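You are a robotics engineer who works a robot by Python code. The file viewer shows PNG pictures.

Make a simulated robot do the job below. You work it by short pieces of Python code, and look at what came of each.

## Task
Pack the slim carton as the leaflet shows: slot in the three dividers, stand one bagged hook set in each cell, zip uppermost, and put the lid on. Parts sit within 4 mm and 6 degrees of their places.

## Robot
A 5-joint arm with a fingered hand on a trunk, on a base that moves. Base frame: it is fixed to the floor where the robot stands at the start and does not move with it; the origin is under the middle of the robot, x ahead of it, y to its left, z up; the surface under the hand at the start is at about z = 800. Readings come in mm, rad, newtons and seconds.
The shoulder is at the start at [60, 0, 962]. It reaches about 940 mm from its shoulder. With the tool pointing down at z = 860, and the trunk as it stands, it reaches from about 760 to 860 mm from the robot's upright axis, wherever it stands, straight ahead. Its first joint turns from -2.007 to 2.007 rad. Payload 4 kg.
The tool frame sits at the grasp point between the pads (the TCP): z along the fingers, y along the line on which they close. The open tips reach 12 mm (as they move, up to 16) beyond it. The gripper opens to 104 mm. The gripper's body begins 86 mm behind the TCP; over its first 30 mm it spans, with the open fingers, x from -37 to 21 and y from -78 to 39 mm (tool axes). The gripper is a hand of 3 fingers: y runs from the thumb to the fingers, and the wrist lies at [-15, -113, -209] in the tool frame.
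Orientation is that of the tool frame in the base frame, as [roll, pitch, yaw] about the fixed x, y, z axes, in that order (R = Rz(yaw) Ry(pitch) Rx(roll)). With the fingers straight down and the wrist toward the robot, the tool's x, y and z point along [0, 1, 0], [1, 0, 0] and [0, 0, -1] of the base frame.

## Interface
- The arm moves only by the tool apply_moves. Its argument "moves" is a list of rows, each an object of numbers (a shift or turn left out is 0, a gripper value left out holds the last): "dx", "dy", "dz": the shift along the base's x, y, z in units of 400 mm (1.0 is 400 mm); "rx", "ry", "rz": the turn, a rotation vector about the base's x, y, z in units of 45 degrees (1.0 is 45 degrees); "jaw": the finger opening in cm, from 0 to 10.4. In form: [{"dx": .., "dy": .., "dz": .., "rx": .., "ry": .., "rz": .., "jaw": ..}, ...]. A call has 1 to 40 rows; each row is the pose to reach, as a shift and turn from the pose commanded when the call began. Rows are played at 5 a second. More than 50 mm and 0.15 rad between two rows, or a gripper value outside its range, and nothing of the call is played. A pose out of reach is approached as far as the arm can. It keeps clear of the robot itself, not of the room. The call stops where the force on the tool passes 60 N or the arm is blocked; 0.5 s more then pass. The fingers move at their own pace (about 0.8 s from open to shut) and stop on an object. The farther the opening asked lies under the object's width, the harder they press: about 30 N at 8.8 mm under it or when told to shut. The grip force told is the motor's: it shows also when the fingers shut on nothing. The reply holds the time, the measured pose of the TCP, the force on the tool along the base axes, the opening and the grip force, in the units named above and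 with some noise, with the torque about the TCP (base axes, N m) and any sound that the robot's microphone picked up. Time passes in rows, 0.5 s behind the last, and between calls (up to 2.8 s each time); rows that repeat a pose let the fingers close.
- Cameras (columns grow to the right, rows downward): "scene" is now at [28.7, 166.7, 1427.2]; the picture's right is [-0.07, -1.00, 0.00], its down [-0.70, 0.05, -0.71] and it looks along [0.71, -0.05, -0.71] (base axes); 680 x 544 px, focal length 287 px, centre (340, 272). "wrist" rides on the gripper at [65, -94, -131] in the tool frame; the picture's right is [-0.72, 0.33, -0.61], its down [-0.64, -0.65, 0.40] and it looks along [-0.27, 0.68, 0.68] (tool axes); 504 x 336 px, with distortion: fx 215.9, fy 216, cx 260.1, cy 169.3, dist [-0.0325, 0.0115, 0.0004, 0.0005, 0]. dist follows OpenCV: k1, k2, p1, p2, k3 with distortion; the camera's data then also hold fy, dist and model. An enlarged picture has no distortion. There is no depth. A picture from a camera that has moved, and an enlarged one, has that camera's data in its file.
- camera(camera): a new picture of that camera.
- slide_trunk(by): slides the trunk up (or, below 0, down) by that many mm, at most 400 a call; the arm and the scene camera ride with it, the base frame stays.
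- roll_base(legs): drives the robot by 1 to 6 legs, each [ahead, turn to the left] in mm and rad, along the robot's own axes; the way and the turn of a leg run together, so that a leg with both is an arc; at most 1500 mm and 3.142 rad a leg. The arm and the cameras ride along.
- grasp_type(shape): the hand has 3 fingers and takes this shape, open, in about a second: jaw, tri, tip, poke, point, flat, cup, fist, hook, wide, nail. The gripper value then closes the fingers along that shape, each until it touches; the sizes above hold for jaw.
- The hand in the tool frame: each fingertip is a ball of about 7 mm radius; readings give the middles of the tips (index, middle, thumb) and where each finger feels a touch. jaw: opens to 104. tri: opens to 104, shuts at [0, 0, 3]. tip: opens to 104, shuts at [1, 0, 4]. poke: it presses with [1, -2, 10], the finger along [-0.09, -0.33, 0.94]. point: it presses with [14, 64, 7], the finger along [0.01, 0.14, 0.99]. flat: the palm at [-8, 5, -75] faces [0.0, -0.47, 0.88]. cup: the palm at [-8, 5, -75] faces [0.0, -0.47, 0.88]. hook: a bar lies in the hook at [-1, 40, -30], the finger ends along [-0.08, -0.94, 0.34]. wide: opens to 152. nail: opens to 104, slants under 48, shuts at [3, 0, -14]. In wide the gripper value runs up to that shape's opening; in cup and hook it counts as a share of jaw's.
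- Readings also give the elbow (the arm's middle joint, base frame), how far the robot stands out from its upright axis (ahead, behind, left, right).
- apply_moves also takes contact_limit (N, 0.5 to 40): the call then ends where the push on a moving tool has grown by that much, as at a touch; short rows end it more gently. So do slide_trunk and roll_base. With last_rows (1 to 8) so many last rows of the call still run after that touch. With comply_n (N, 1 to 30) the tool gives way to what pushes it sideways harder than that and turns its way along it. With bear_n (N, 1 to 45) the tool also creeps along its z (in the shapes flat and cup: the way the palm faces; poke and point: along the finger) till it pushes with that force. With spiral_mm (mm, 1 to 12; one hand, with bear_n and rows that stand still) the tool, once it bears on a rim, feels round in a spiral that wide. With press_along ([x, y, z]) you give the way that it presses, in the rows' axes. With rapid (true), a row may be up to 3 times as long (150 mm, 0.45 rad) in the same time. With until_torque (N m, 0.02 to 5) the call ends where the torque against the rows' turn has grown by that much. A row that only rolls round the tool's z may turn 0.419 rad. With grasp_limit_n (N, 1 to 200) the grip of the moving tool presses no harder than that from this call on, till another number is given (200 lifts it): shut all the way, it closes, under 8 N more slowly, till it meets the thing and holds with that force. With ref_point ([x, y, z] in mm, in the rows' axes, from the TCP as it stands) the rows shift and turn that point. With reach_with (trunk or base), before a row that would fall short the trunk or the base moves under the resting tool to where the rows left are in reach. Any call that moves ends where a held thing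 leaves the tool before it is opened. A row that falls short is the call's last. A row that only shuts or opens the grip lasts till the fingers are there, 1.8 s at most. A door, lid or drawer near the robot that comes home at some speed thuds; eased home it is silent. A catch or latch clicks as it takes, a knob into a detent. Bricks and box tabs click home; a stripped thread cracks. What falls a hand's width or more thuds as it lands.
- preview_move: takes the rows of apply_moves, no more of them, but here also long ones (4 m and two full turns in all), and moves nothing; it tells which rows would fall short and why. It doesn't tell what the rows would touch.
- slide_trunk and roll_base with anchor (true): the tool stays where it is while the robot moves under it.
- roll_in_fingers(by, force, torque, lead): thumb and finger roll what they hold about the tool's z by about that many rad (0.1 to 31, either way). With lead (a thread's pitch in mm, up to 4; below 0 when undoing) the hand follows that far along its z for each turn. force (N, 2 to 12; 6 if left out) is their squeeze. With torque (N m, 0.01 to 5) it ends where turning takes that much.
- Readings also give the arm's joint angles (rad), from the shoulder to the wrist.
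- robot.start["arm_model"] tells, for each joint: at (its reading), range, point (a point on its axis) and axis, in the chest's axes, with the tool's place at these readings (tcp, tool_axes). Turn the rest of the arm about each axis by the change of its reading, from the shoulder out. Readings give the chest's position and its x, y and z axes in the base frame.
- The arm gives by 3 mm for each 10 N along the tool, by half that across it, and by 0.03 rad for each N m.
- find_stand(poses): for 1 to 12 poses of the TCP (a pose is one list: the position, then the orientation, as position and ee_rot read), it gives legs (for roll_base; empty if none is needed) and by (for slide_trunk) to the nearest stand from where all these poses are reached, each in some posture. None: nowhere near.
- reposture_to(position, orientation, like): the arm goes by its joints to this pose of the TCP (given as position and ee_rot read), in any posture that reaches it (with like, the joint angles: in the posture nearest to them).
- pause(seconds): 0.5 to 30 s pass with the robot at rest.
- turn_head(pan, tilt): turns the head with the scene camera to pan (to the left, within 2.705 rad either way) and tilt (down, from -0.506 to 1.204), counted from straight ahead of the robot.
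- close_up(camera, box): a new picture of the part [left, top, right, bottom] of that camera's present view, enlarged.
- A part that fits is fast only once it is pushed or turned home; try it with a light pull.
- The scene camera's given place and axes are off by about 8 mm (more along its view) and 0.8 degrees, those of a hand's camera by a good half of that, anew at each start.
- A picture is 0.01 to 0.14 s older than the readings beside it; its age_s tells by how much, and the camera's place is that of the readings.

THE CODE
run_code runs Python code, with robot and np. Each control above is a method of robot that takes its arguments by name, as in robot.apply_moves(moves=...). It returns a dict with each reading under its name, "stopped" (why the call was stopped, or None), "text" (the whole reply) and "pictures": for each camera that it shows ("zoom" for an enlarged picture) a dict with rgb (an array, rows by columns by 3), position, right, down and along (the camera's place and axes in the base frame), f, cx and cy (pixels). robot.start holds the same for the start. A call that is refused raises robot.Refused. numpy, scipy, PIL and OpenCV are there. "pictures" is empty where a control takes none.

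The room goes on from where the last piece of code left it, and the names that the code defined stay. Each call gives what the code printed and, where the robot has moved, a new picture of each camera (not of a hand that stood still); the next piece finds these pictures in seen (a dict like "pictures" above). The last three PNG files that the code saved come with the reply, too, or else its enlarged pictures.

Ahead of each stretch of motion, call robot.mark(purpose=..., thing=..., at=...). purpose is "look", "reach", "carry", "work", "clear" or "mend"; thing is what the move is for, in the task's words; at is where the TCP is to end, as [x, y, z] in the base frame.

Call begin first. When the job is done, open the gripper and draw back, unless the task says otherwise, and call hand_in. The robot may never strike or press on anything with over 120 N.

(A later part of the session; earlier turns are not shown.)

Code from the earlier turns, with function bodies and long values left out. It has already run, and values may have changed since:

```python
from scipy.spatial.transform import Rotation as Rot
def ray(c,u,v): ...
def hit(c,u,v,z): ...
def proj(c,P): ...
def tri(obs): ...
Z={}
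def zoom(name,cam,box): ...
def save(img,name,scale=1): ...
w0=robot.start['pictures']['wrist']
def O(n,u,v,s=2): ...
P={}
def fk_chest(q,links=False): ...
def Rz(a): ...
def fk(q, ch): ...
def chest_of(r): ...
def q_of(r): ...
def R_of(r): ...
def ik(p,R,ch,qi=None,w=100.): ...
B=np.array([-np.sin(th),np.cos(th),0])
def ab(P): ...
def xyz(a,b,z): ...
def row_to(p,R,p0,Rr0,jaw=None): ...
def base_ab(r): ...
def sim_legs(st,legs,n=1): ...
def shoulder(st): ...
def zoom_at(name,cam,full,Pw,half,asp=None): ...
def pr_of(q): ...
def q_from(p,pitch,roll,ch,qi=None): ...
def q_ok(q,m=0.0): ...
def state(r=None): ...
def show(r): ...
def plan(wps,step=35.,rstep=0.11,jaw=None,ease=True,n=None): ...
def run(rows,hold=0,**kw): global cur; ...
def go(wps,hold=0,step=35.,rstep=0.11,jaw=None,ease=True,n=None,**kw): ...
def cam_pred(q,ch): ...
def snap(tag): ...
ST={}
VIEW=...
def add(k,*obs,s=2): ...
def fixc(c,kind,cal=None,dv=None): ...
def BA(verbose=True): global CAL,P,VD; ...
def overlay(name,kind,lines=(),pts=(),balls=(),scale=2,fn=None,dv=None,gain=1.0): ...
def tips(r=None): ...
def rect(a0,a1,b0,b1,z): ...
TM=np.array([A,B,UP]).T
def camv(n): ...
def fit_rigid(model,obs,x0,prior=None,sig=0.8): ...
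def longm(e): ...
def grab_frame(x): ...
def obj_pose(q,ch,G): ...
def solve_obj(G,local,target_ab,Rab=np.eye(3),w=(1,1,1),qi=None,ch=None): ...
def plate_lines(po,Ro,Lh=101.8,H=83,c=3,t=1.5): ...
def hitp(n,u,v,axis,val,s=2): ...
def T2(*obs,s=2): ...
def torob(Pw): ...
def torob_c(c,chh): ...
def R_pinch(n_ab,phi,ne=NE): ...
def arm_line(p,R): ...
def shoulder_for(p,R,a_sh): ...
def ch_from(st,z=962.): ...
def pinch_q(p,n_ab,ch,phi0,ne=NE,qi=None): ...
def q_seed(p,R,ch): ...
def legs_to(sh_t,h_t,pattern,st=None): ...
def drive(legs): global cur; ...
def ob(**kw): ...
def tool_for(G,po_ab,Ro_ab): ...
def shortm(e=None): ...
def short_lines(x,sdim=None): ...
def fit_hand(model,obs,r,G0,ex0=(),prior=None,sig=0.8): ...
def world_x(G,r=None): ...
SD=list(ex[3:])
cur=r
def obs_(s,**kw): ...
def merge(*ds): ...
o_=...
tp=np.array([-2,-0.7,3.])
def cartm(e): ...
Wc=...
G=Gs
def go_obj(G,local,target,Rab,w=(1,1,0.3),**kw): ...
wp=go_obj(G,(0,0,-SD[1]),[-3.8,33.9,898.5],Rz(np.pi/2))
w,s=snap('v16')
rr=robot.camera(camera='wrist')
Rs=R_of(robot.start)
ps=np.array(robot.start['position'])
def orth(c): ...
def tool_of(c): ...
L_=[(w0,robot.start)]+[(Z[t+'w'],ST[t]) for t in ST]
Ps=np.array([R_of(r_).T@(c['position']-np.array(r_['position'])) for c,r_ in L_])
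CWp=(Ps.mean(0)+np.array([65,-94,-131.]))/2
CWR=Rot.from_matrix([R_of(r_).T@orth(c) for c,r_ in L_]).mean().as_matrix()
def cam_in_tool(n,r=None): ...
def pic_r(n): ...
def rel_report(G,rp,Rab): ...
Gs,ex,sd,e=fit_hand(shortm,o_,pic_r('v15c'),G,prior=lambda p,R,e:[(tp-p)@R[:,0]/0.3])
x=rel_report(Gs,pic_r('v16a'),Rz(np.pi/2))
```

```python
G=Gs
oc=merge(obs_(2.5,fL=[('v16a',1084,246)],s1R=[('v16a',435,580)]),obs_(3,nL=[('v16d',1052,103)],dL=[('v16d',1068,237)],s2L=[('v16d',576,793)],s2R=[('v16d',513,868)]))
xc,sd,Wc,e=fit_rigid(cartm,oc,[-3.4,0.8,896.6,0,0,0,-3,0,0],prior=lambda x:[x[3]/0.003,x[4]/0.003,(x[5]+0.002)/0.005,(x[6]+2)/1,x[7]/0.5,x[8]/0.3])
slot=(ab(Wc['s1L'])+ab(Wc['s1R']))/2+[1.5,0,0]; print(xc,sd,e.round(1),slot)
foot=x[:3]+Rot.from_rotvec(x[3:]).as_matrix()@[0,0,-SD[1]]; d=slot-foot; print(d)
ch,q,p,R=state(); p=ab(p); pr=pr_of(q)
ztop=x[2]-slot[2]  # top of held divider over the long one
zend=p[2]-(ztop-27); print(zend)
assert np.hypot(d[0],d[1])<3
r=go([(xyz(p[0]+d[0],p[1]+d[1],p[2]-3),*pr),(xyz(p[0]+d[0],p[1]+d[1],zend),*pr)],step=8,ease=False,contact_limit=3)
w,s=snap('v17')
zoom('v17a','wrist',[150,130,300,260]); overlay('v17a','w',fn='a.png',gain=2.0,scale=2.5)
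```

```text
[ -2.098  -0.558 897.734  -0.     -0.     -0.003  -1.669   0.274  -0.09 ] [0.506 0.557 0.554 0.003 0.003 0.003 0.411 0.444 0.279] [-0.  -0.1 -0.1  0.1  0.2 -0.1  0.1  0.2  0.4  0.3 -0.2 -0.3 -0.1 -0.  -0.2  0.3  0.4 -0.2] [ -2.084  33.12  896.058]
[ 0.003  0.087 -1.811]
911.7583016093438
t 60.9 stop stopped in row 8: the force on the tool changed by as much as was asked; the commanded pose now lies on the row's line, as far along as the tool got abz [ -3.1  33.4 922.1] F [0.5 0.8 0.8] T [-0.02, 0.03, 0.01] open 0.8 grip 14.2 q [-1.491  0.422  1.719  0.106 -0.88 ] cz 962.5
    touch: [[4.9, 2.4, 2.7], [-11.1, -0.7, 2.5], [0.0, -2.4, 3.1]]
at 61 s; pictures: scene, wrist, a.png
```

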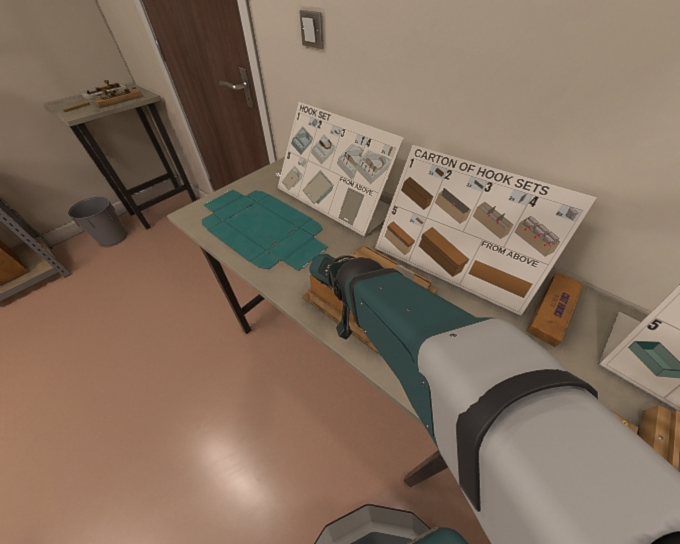

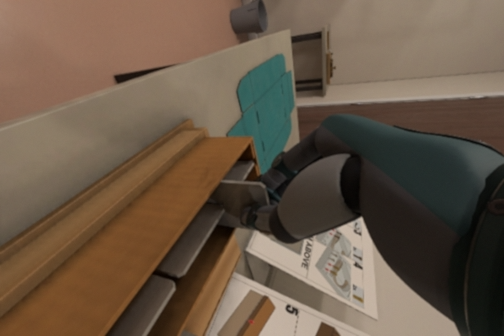

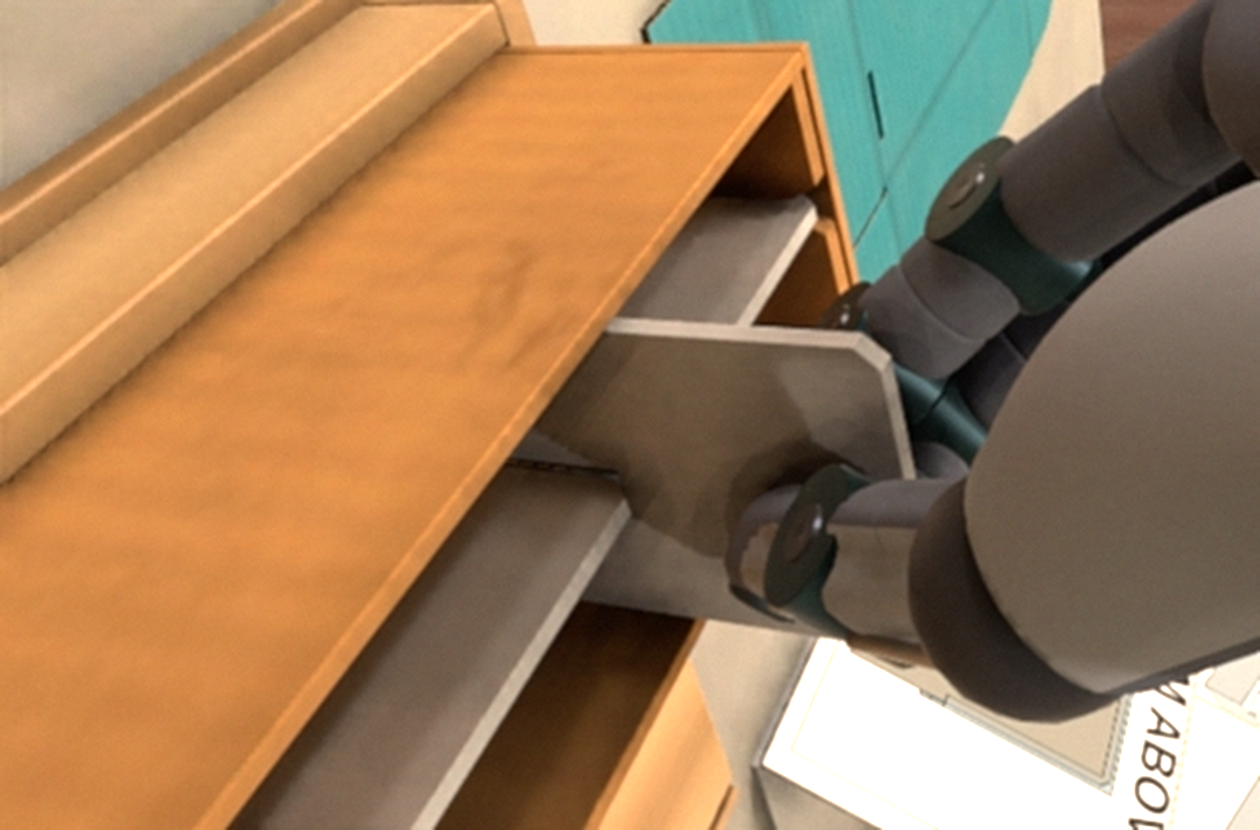

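```python
VIEW.update({'v17a':'17w','v17d':'17w','v17e':'17w'})
zoom('v17d','wrist',[90,120,290,320]); overlay('v17d','w',fn='c.png',gain=1.8,scale=3)
x=rel_report(G,pic_r('v17a'),Rz(np.pi/2))
zoom('v17e','wrist',[195,180,255,220]); overlay('v17e','w',fn='b.png',gain=2.5,scale=2.5); overlay('v17a','w',lines=short_lines(x),fn='a.png',gain=2.0,scale=2.5)
print(ab(state()[2]))
```

```text
top [ -2.927  34.112 934.558] tilt deg [-0.462 -0.099 -2.945] foot [ -2.803  33.449 852.817]
[ -2.468  33.084 923.063]
at 61 s; pictures: c.png, b.png, a.png
```

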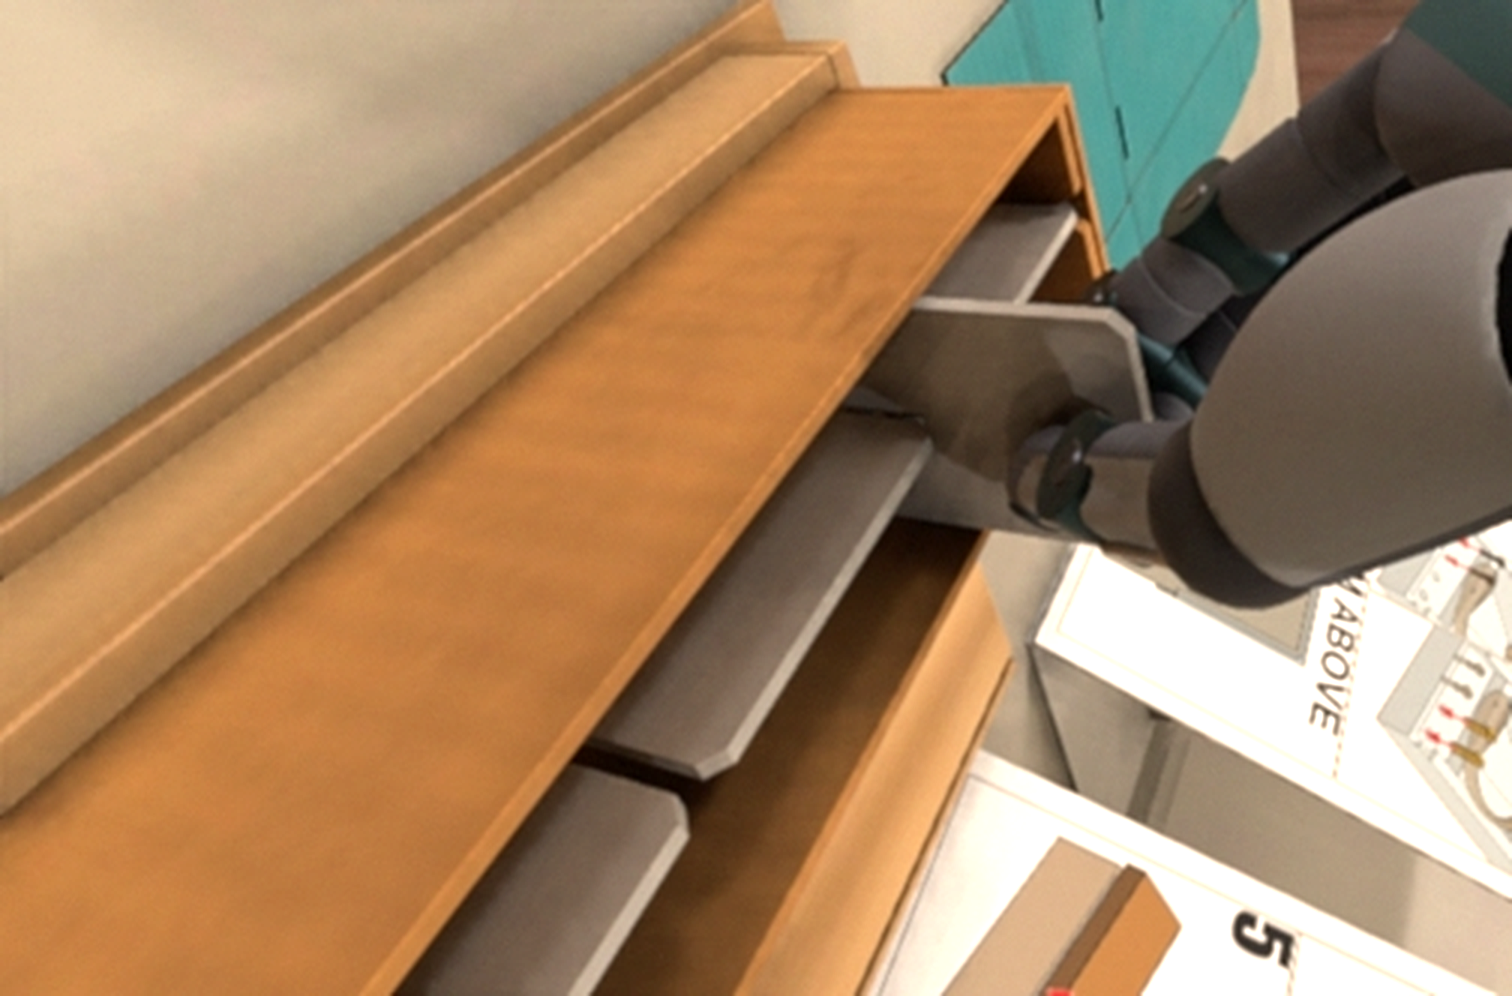

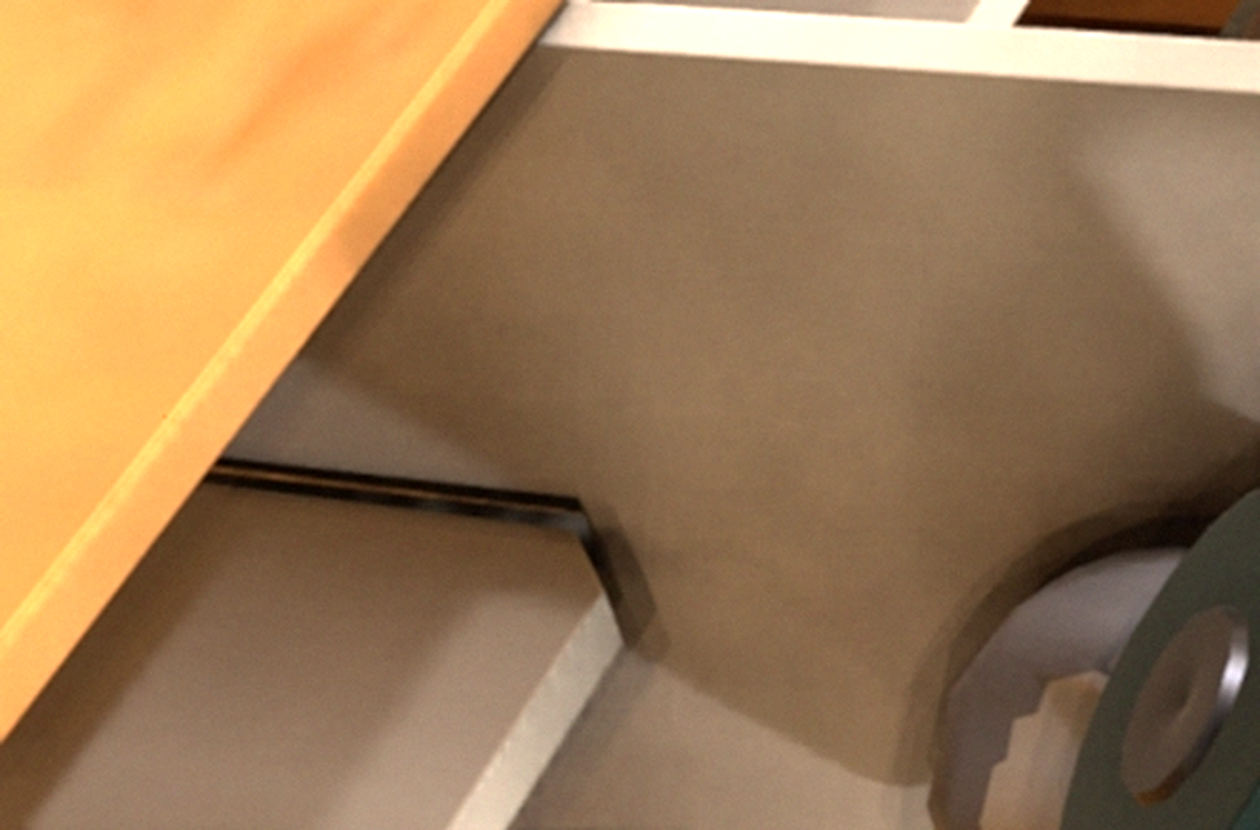

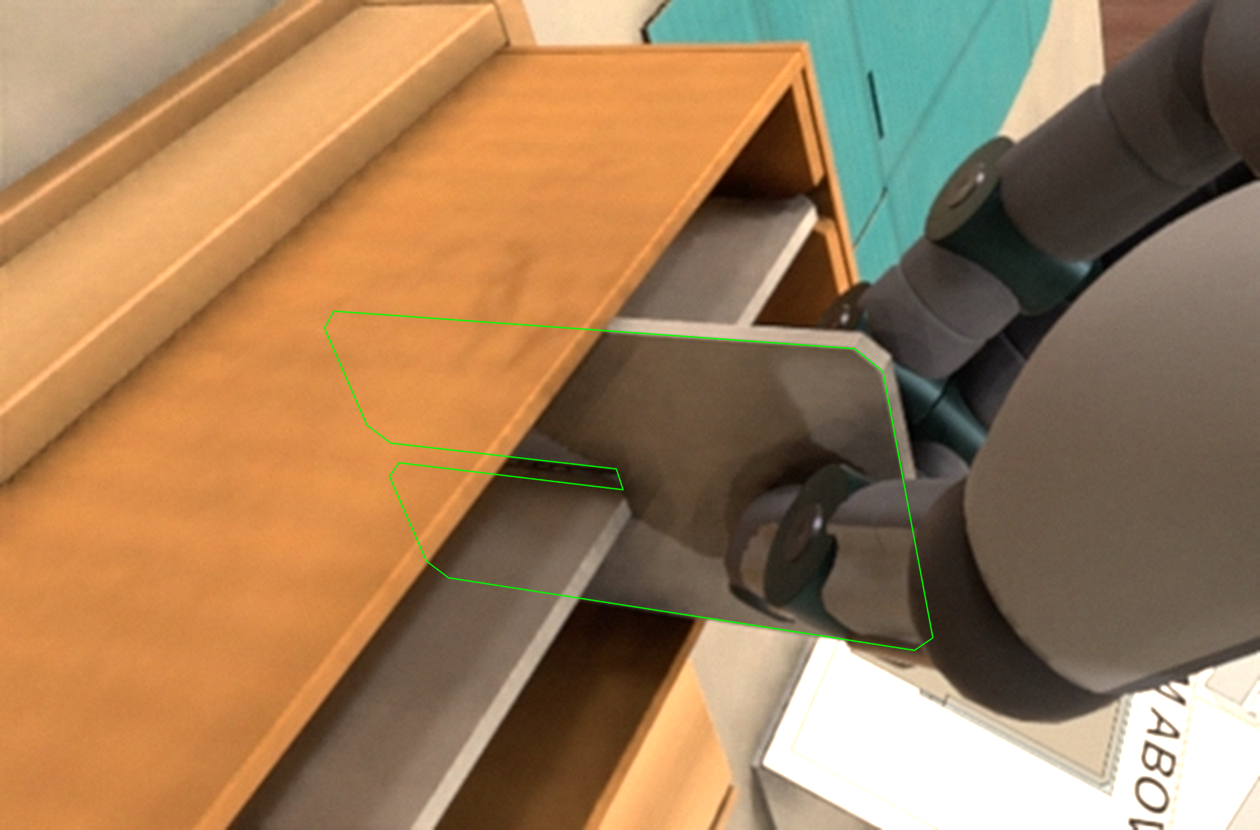

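```python
oc=merge(obs_(2.5,s1R=[('v17e',603,596)],nL=[('v17a',807,43)],dL=[('v17a',812,208)]),obs_(3,s2L=[('v17d',724,752)],s2R=[('v17d',677,823)]))
xc,sd,Wc,e=fit_rigid(cartm,oc,[-3.4,0.8,896.6,0,0,0,-3,0,0],prior=lambda x:[x[3]/0.003,x[4]/0.003,(x[5]+0.002)/0.005,(x[6]+2)/1,x[7]/0.5,x[8]/0.3])
slot=(ab(Wc['s1L'])+ab(Wc['s1R']))/2+[1.5,0,0]; print(xc,sd,e.round(1),slot)
mid=x[:3]+Rot.from_rotvec(x[3:]).as_matrix()@[0,0,-SD[2]]; d=slot-mid; print(d)
ch,q,p,R=state(); p=ab(p); pr=pr_of(q); d=np.clip(d,-1,1)
r=go([(xyz(p[0]+d[0],p[1]+d[1],p[2]-1),*pr),(xyz(p[0]+d[0],p[1]+d[1],912),*pr)],step=2.5,ease=False,contact_limit=8)
w,s=snap('v18')
zoom('v18a','wrist',[150,130,300,260]); overlay('v18a','w',fn='a.png',gain=2.0,scale=2.5)
```

```text
[ -2.773  -0.455 898.538   0.     -0.     -0.003  -1.899  -0.204   0.166] [0.582 0.692 0.571 0.003 0.003 0.004 0.438 0.51  0.317] [-0.3 -0.1  0.   0.6  0.4 -0.4  0.6 -0.3  0.1  1.   0.1 -0.  -0.2  0.1 -0.3  0.4] [ -2.493  32.746 896.655]
[ 0.372 -1.031  3.384]
t 62.5 stop None abz [ -1.8  31.8 910. ] F [-0.2 -0.3 -0.8] T [-0.04, 0.0, 0.03] open 0.8 grip 14.4 q [-1.489  0.438  1.733  0.079 -0.881] cz 962.5
    touch: [[5.6, 1.3, 3.0], [-9.8, 0.1, 2.9], [-0.2, -1.7, 3.3]]
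at 62 s; pictures: scene, wrist, a.png
```

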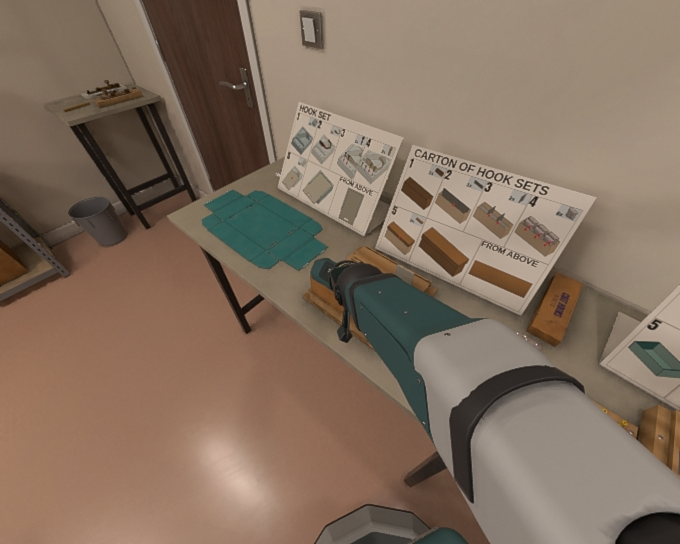

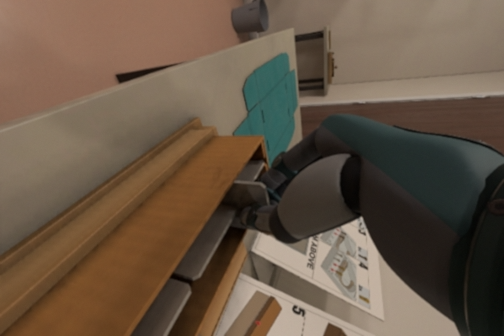

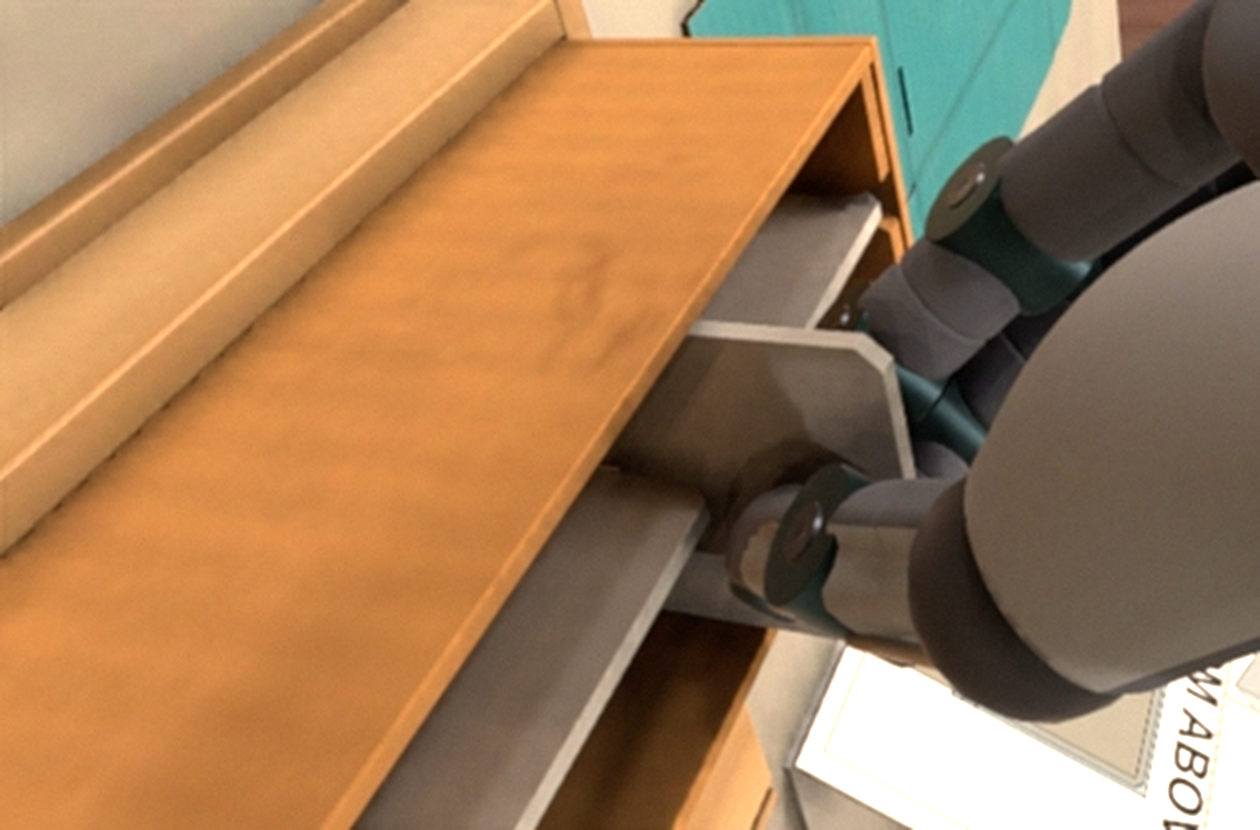

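```python
robot.mark(purpose='clear',thing='short divider',at=list(xyz(0,32,945)))
ch,q,p,R=state(); p=ab(p); pr=pr_of(q)
r=go([(xyz(p[0],p[1],p[2]+1),*pr,1.6)],n=1,hold=1)
r=go([(xyz(p[0]-2,p[1]-3,945),*pr,2.6)],n=3)
w,s=snap('v19'); VIEW.update({'v19a':'19w'})
zoom('v19a','wrist',[110,130,290,290]); overlay('v19a','w',fn='a.png',gain=2.0,scale=2.5)
```

```text
t 63.4 stop None abz [ -1.8  31.8 910.2] F [-0.2 -0.5 -0.7] T [-0.01, 0.0, -0.05] open 16.3 grip 0.1 q [-1.489  0.436  1.733  0.079 -0.881] cz 962.5
t 64.4 stop None abz [ -4.9  29.5 943.6] F [-0.5  0.1  0.1] T [0.05, -0.03, -0.02] open 28.5 grip 0.1 q [-1.491  0.384  1.707  0.157 -0.88 ] cz 962.5
at 64 s; pictures: scene, wrist, a.png
```

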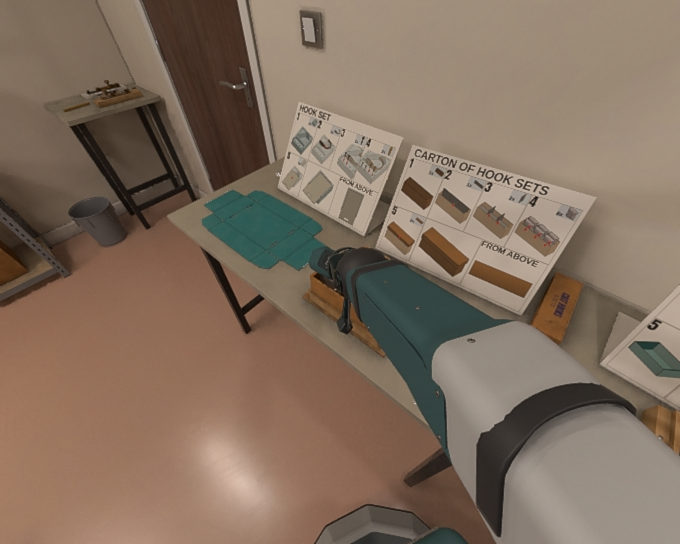

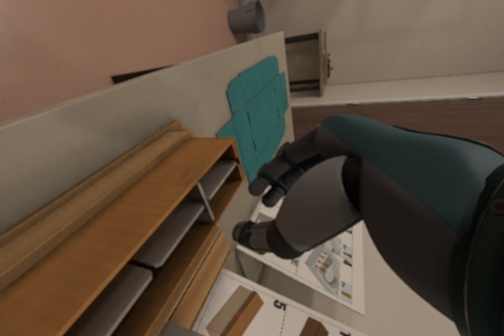

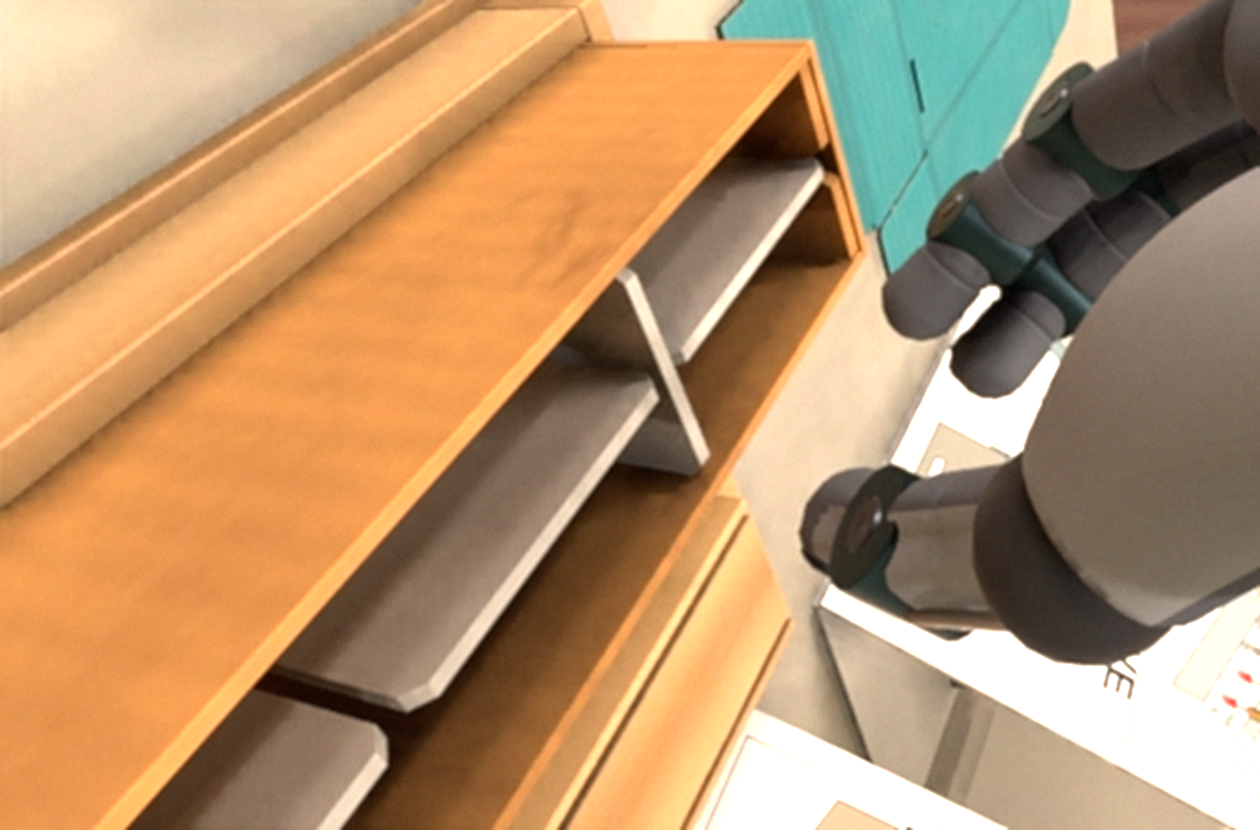

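```python
ch=state()[0]; pp=xyz(140.5,-54.3,881)
qg,e=pinch_q(pp,[1,0,0],ch,np.radians(42)); print(qg,e,np.degrees(np.arcsin(fk(qg,ch)[1][:,2]@B)))
pr=pr_of(qg)
robot.mark(purpose='reach',thing='second short divider',at=list(pp))
r=go([(xyz(70,-35,960),2.3,0.1),(xyz(134,-72,925),pr[0],pr[1]-0.08),(xyz(140.5,-60,896),*pr),(pp,*pr)],step=24,rstep=0.135)
w,s=snap('v20'); VIEW.update({'v20a':'20w'}); T=tips(); print([ab(t).round(1) for t in T])
zoom_at('v20a','wrist',w,xyz(140,-54,870),60); overlay('v20a','w',pts=[P['S2_slot'],P['S2_topLf'],P['S2_topRf']],balls=[(t,7) for t in T],fn='a.png',gain=1.5)
```

```text
[-1.161  0.541  1.806 -0.213  0.983] 3.8601857827340384e-13 44.541508588159076
t 69.6 stop None abz [140.6 -55.9 880.3] F [-0.  -0.5  0.1] T [0.0, -0.02, 0.01] open 28.5 grip 0.0 q [-1.159  0.541  1.805 -0.209  0.984] cz 962.5
[array([161.5, -48.9, 882.9]), array([160.9, -61.9, 870.2]), array([119.8, -53.3, 878.4])]
at 70 s; pictures: scene, wrist, a.png
```

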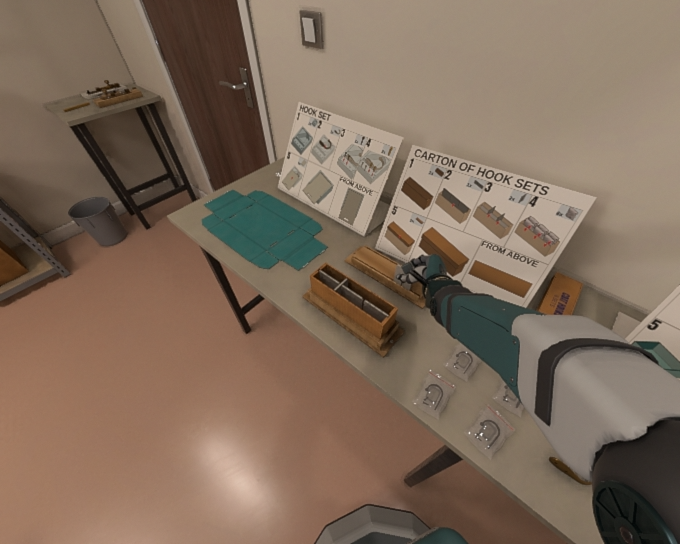

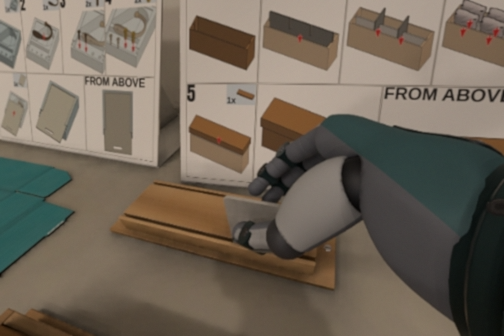

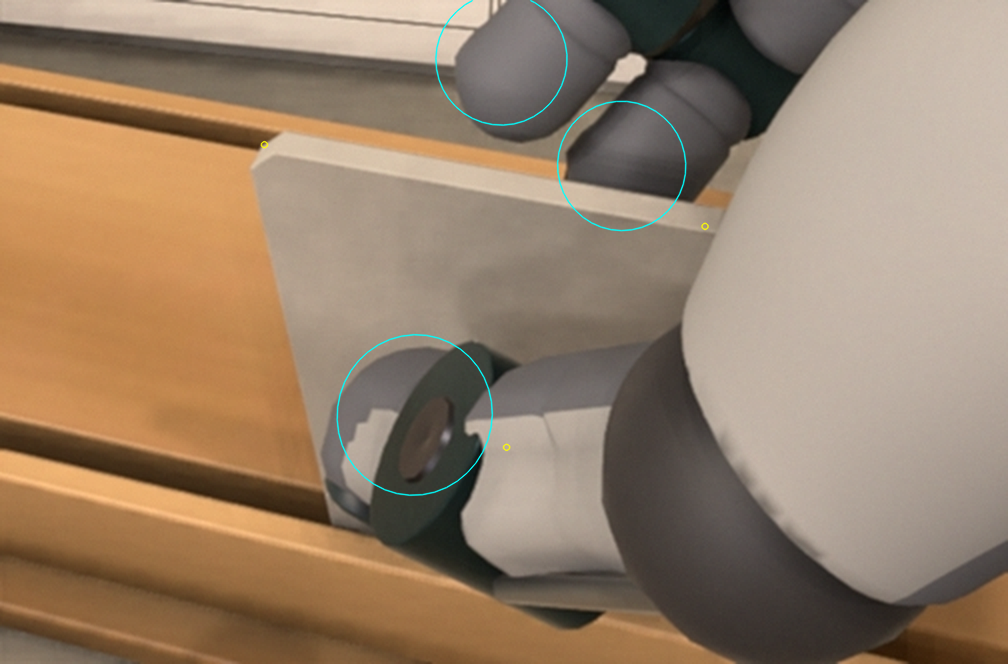

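```python
VIEW.update({'v20b':'20s','v20c':'20s'})
zoom_at('v20b','scene',s,xyz(10,-310,810),70); save(Z['v20b']['rgb'],'c.png',2)
zoom_at('v20c','scene',s,xyz(0,0,870),60)
r=go([(xyz(140.5,-54.3,881),*pr,0)],n=1,hold=3)
robot.mark(purpose='carry',thing='second short divider',at=list(xyz(-3.4,-32.6,915)))
r=go([(xyz(140.5,-54.3,910),*pr),(xyz(130,-62,965),*pr),(xyz(85,-100,1000),*pr)],step=28,hold=1)
w,s=snap('v21'); VIEW.update({'v21a':'21w','v21h':'21s'})
p=np.array(cur['position'])
zoom_at('v21a','wrist',w,p+[0,0,-32],65); overlay('v21a','w',fn='a.png',gain=1.8,scale=2.5)
zoom_at('v21h','scene',s,p+[0,0,-32],45); overlay('v21h','s',fn='b.png',gain=1.5)
```

```text
t 70.9 stop None abz [140.  -53.6 880.3] F [-0.3  0.5 -0.3] T [0.0, 0.0, -0.01] open 8.5 grip 0.0 q [-1.161  0.541  1.803 -0.208  0.986] cz 962.5
    mean force: [-0.16, -0.32, -0.1]
t 72.8 stop None abz [  83.3 -100.2  999.5] F [ 0.1  0.1 -0.1] T [0.0, 0.0, 0.01] open 2.9 grip 14.1 q [-1.161  0.169  1.97  -0.012  0.981] cz 962.5
    touch: [[7.9, -2.0, 2.3], [-11.2, -2.0, 2.9], [1.4, -4.9, 1.5]]
at 73 s; pictures: scene, wrist, c.png, a.png, b.png
```

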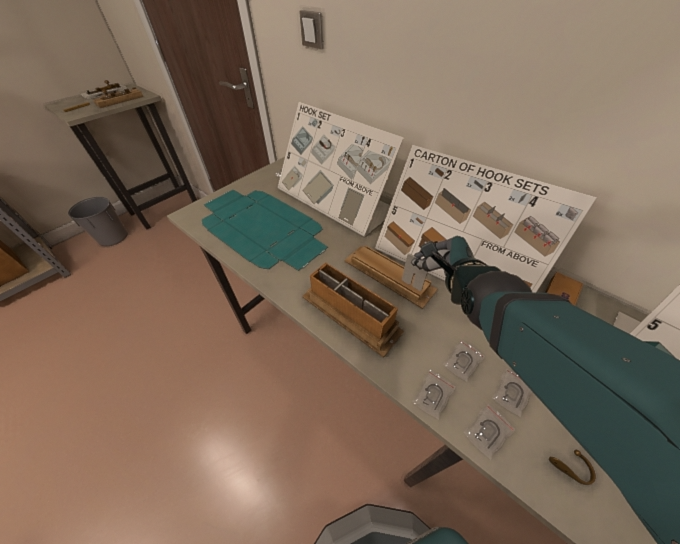

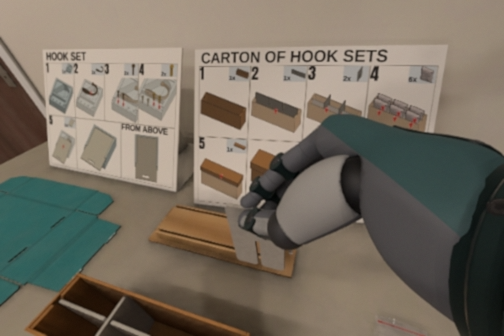

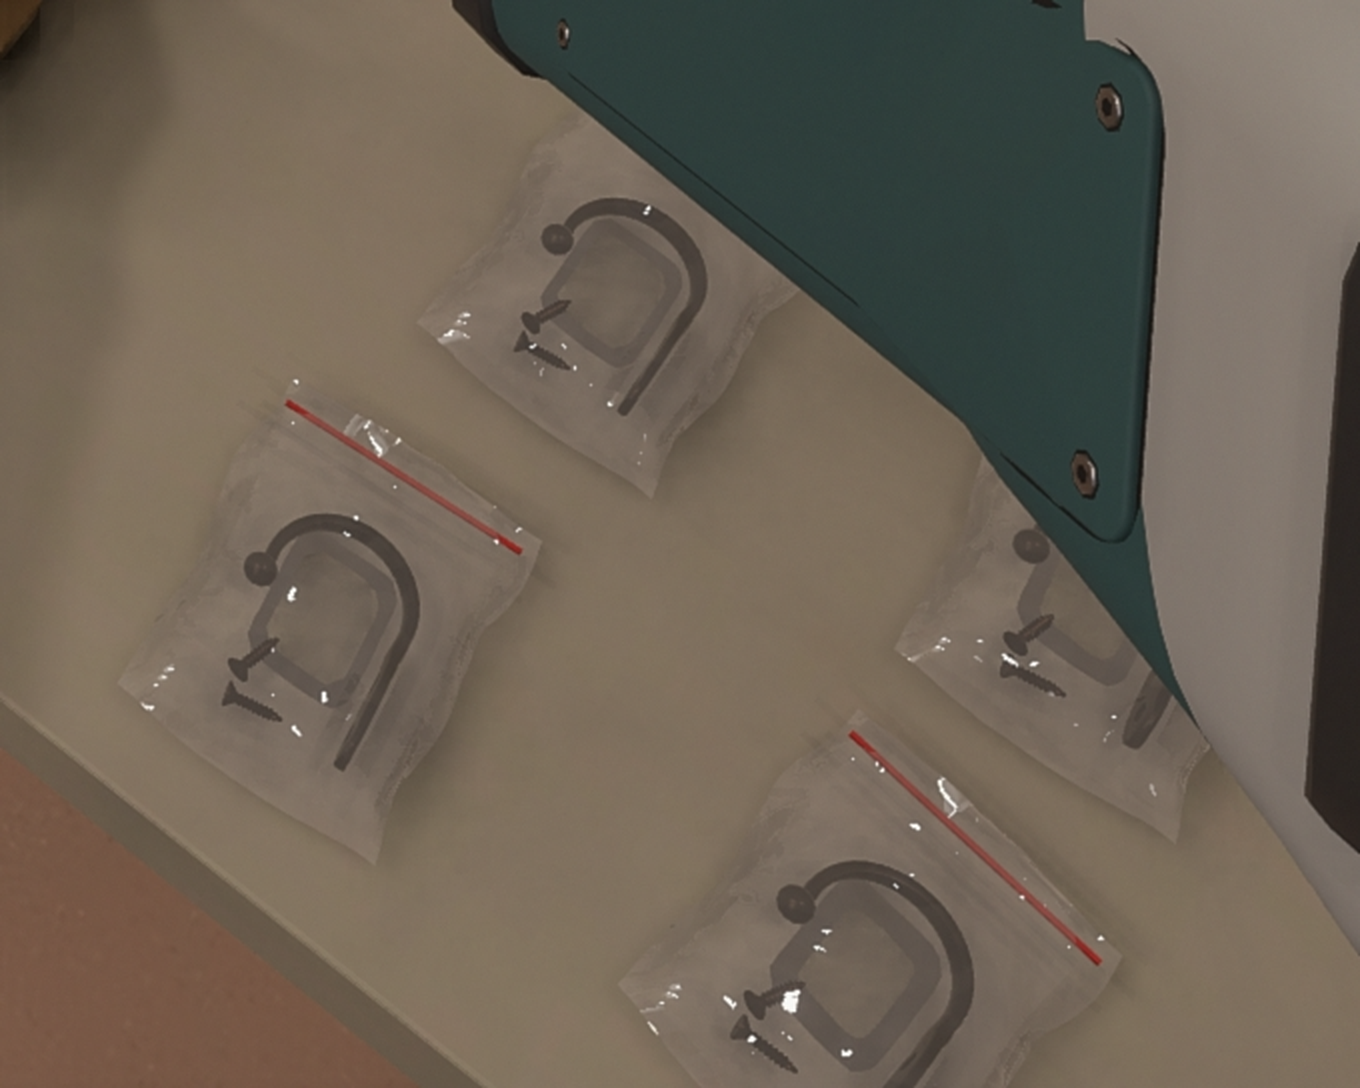

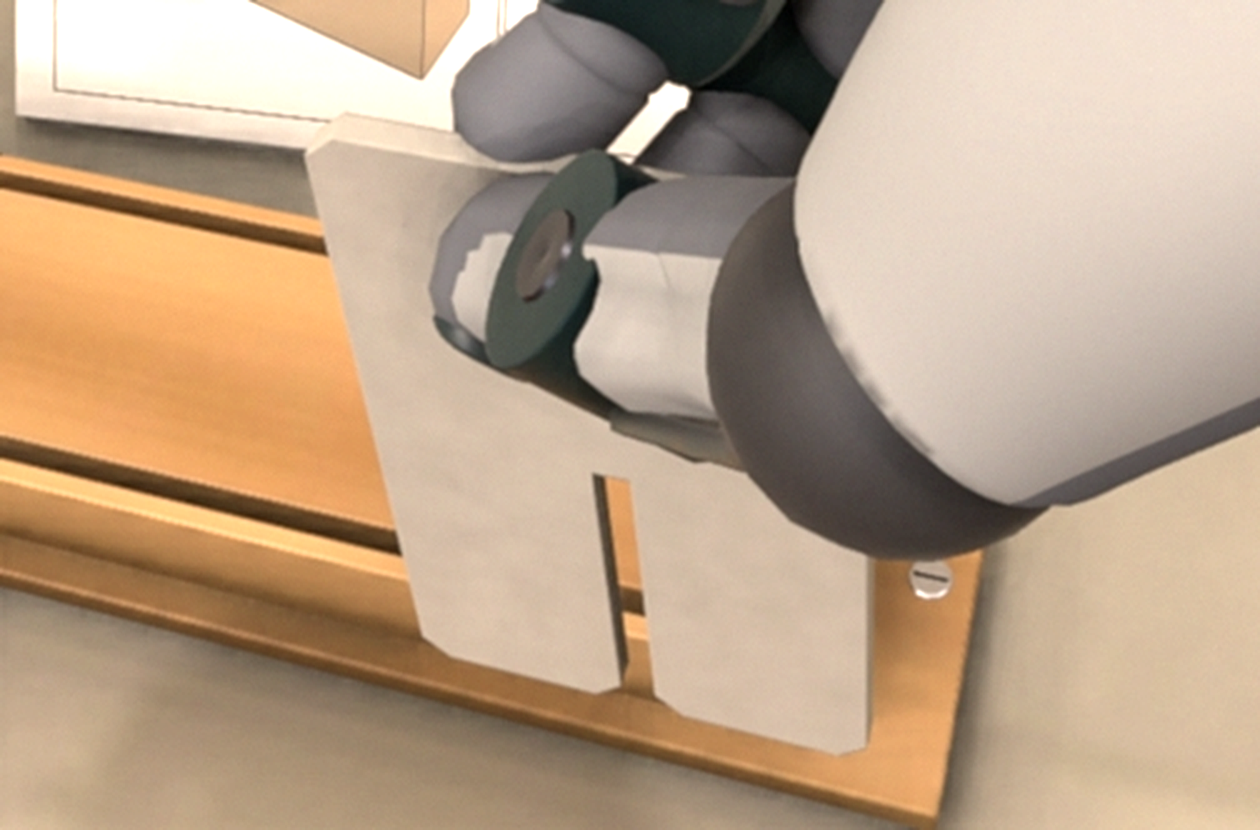

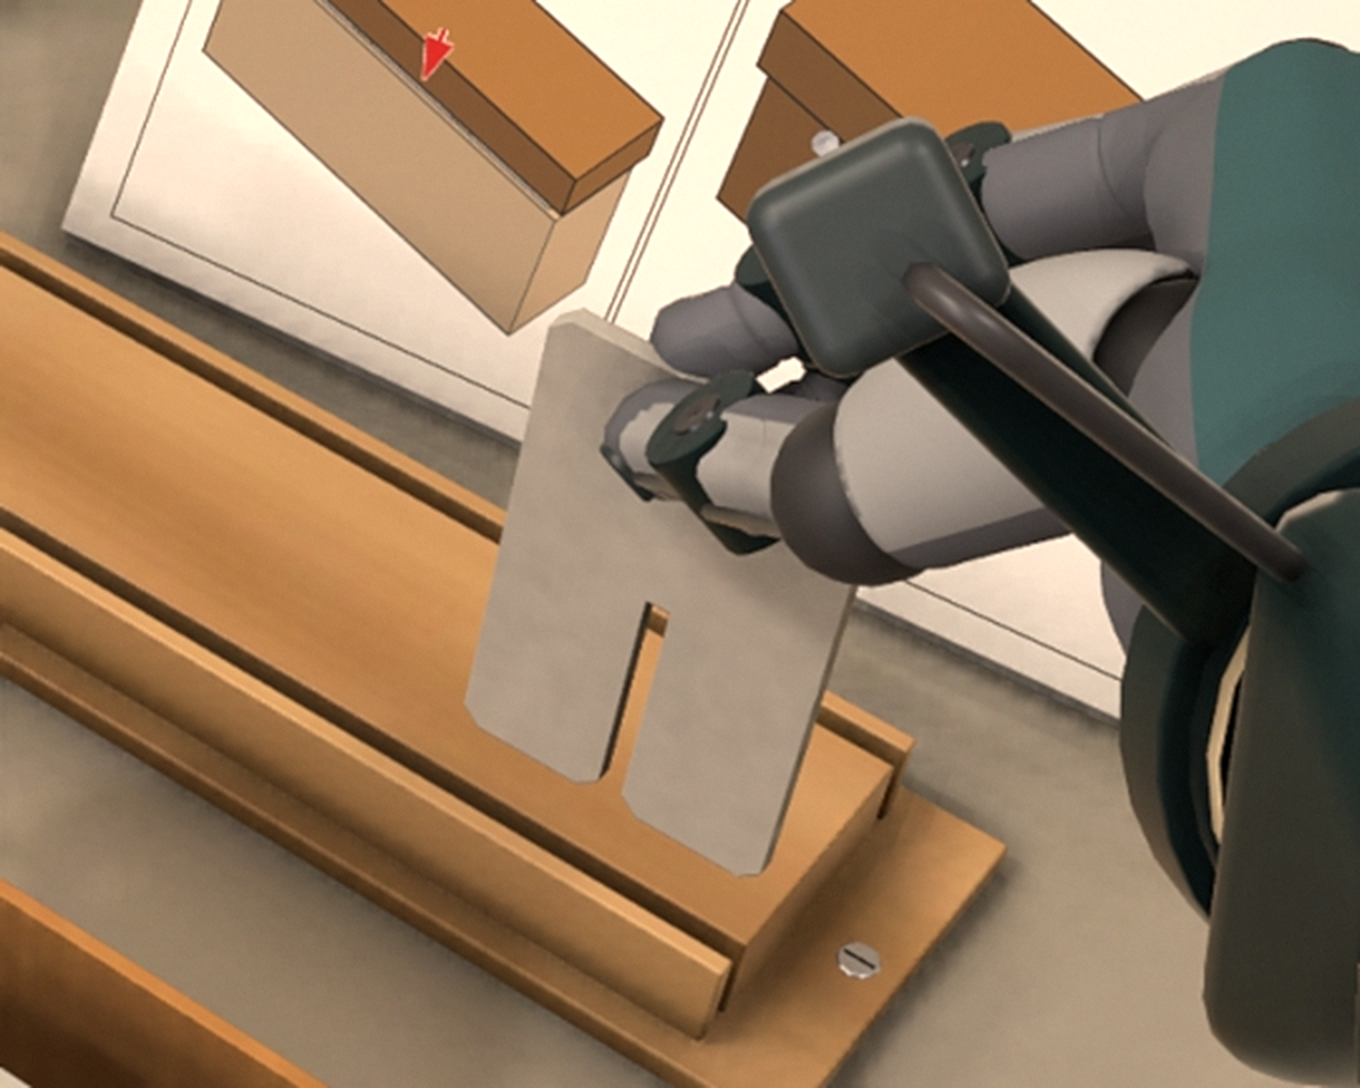

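```python
o_=merge(obs_(2.5,slot=[('v21a',611,477)],bL=[('v21a',447,655)],sL=[('v21a',422,636)],uL=[('v21a',305,155)],tL=[('v21a',334,137)],bR=[('v21a',837,754)],sR=[('v21a',865,747)],mL=[('v21a',596,693)],mR=[('v21a',680,714)]),
 obs_(2,slot=[('v21h',655,605)],bL=[('v21h',477,726)],sL=[('v21h',464,706)],uL=[('v21h',550,326)],tL=[('v21h',570,320)],bR=[('v21h',742,876)],sR=[('v21h',762,874)],mL=[('v21h',581,783)],mR=[('v21h',637,819)]))
G0=grab_frame(np.array([85,-100,1004,0,0,0.])); tp=np.array([0,-3.4,2.2])
G,ex,sd,e=fit_hand(shortm,o_,pic_r('v21a'),G0,prior=lambda p,R,e:[(tp-p)@R[:,0]/0.6]); print(G,ex,sd,e.round(1))
x=rel_report(G,pic_r('v21a'),np.eye(3))
for t in cur['touch']: print('touch in plate',(G[1].T@(np.array(t)-G[0])).round(1))
for t in cur['fingertips']: print('tip in plate',(G[1].T@(np.array(t)-G[0])).round(1))
```

```text
(array([ 1.757, -2.412, -0.84 ]), array([[-0.033,  0.69 ,  0.723],
       [ 0.995, -0.046,  0.09 ],
       [ 0.095,  0.722, -0.685]])) [ 2.206 -0.683  1.787] [0.212 0.333 0.517 0.004 0.002 0.003 0.571 0.362 0.728] [-0.9  0.   1.6  2.   1.1  0.5  0.4  0.5 -0.4 -0.5 -0.2 -1.2  0.1  0.1 -0.4 -0.1 -1.2 -0.   1.1 -0.3  0.5 -0.  -1.1  0.1  0.5 -0.4  0.3 -0.4  0.  -0.  -1.5
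  0.5  0.7  0.2 -0.6 -1.   1.5 -0.5  1.2 -0.8]
top [  80.837  -99.757 1000.595] tilt deg [-1.449  1.9   -0.547] foot [  78.118 -101.811  918.923]
touch in plate [0.5 6.5 2.3]
touch in plate [  1.2  -6.3 -11.9]
touch in plate [-2.2  1.6 -2.1]
tip in plate [5.4 6.1 0.8]
tip in plate [  5.6  -7.  -11.1]
tip in plate [-7.9  1.4 -2.7]
at 73 s; pictures: none, as the robot has not moved
```

```python
r=robot.pause(seconds=2); cur=r; show(r)
w=robot.camera(camera='wrist')['pictures']['wrist']
zoom('v21x','wrist',[190,190,320,277]); 
c=cam_in_tool('v21x')
def overlay_tool(name,G,lines_local,fn,scale=2.5,gain=1.8):
    rp=pic_r(name); R=R_of(rp); p=rp['position']
    overlay(name,'w',lines=[[p+R@(G[0]+G[1]@np.array(v)) for v in L] for L in lines_local],fn=fn,scale=scale,gain=gain)
def short_local():
    w_,H,sl,c,m=SD; g=m-c
    return [[(-1.5,y,z) for y,z in [(w_-c,0),(w_,-c),(w_,-H+c),(w_-c,-H),(m,-H),(g,-H+c),(g,-sl),(-g,-sl),(-g,-H+c),(-m,-H),(-w_+c,-H),(-w_,-H+c),(-w_,-c),(-w_+c,0),(w_-c,0)]]]
overlay_tool('v21x',G,short_local(),'a.png'); overlay_tool('v21a',G,short_local(),'b.png')
pq,Rq=tool_for(G,[-3.4,-32.6,925],Rz(-np.pi/2)); sh=shoulder_for(pq,Rq,-410); print(ab(pq),np.degrees(arm_line(pq,Rq)[1]),sh)
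```

```text
t 74.8 stop None abz [  83.1 -100.   999.5] F [ 0.2  0.1 -0.2] T [-0.02, 0.01, 0.0] open 2.9 grip 14.6 q [-1.161  0.169  1.969 -0.009  0.981] cz 962.5
    mean force: [0.06, 0.15, -0.06]
    touch: [[6.5, -2.3, 2.5], [-10.9, -2.7, 2.9], [1.1, -5.6, 1.7]]
[ -4.118 -35.138 923.371] -50.872560472479066 [-410.     404.077]
at 75 s; pictures: scene, wrist, a.png, b.png
```

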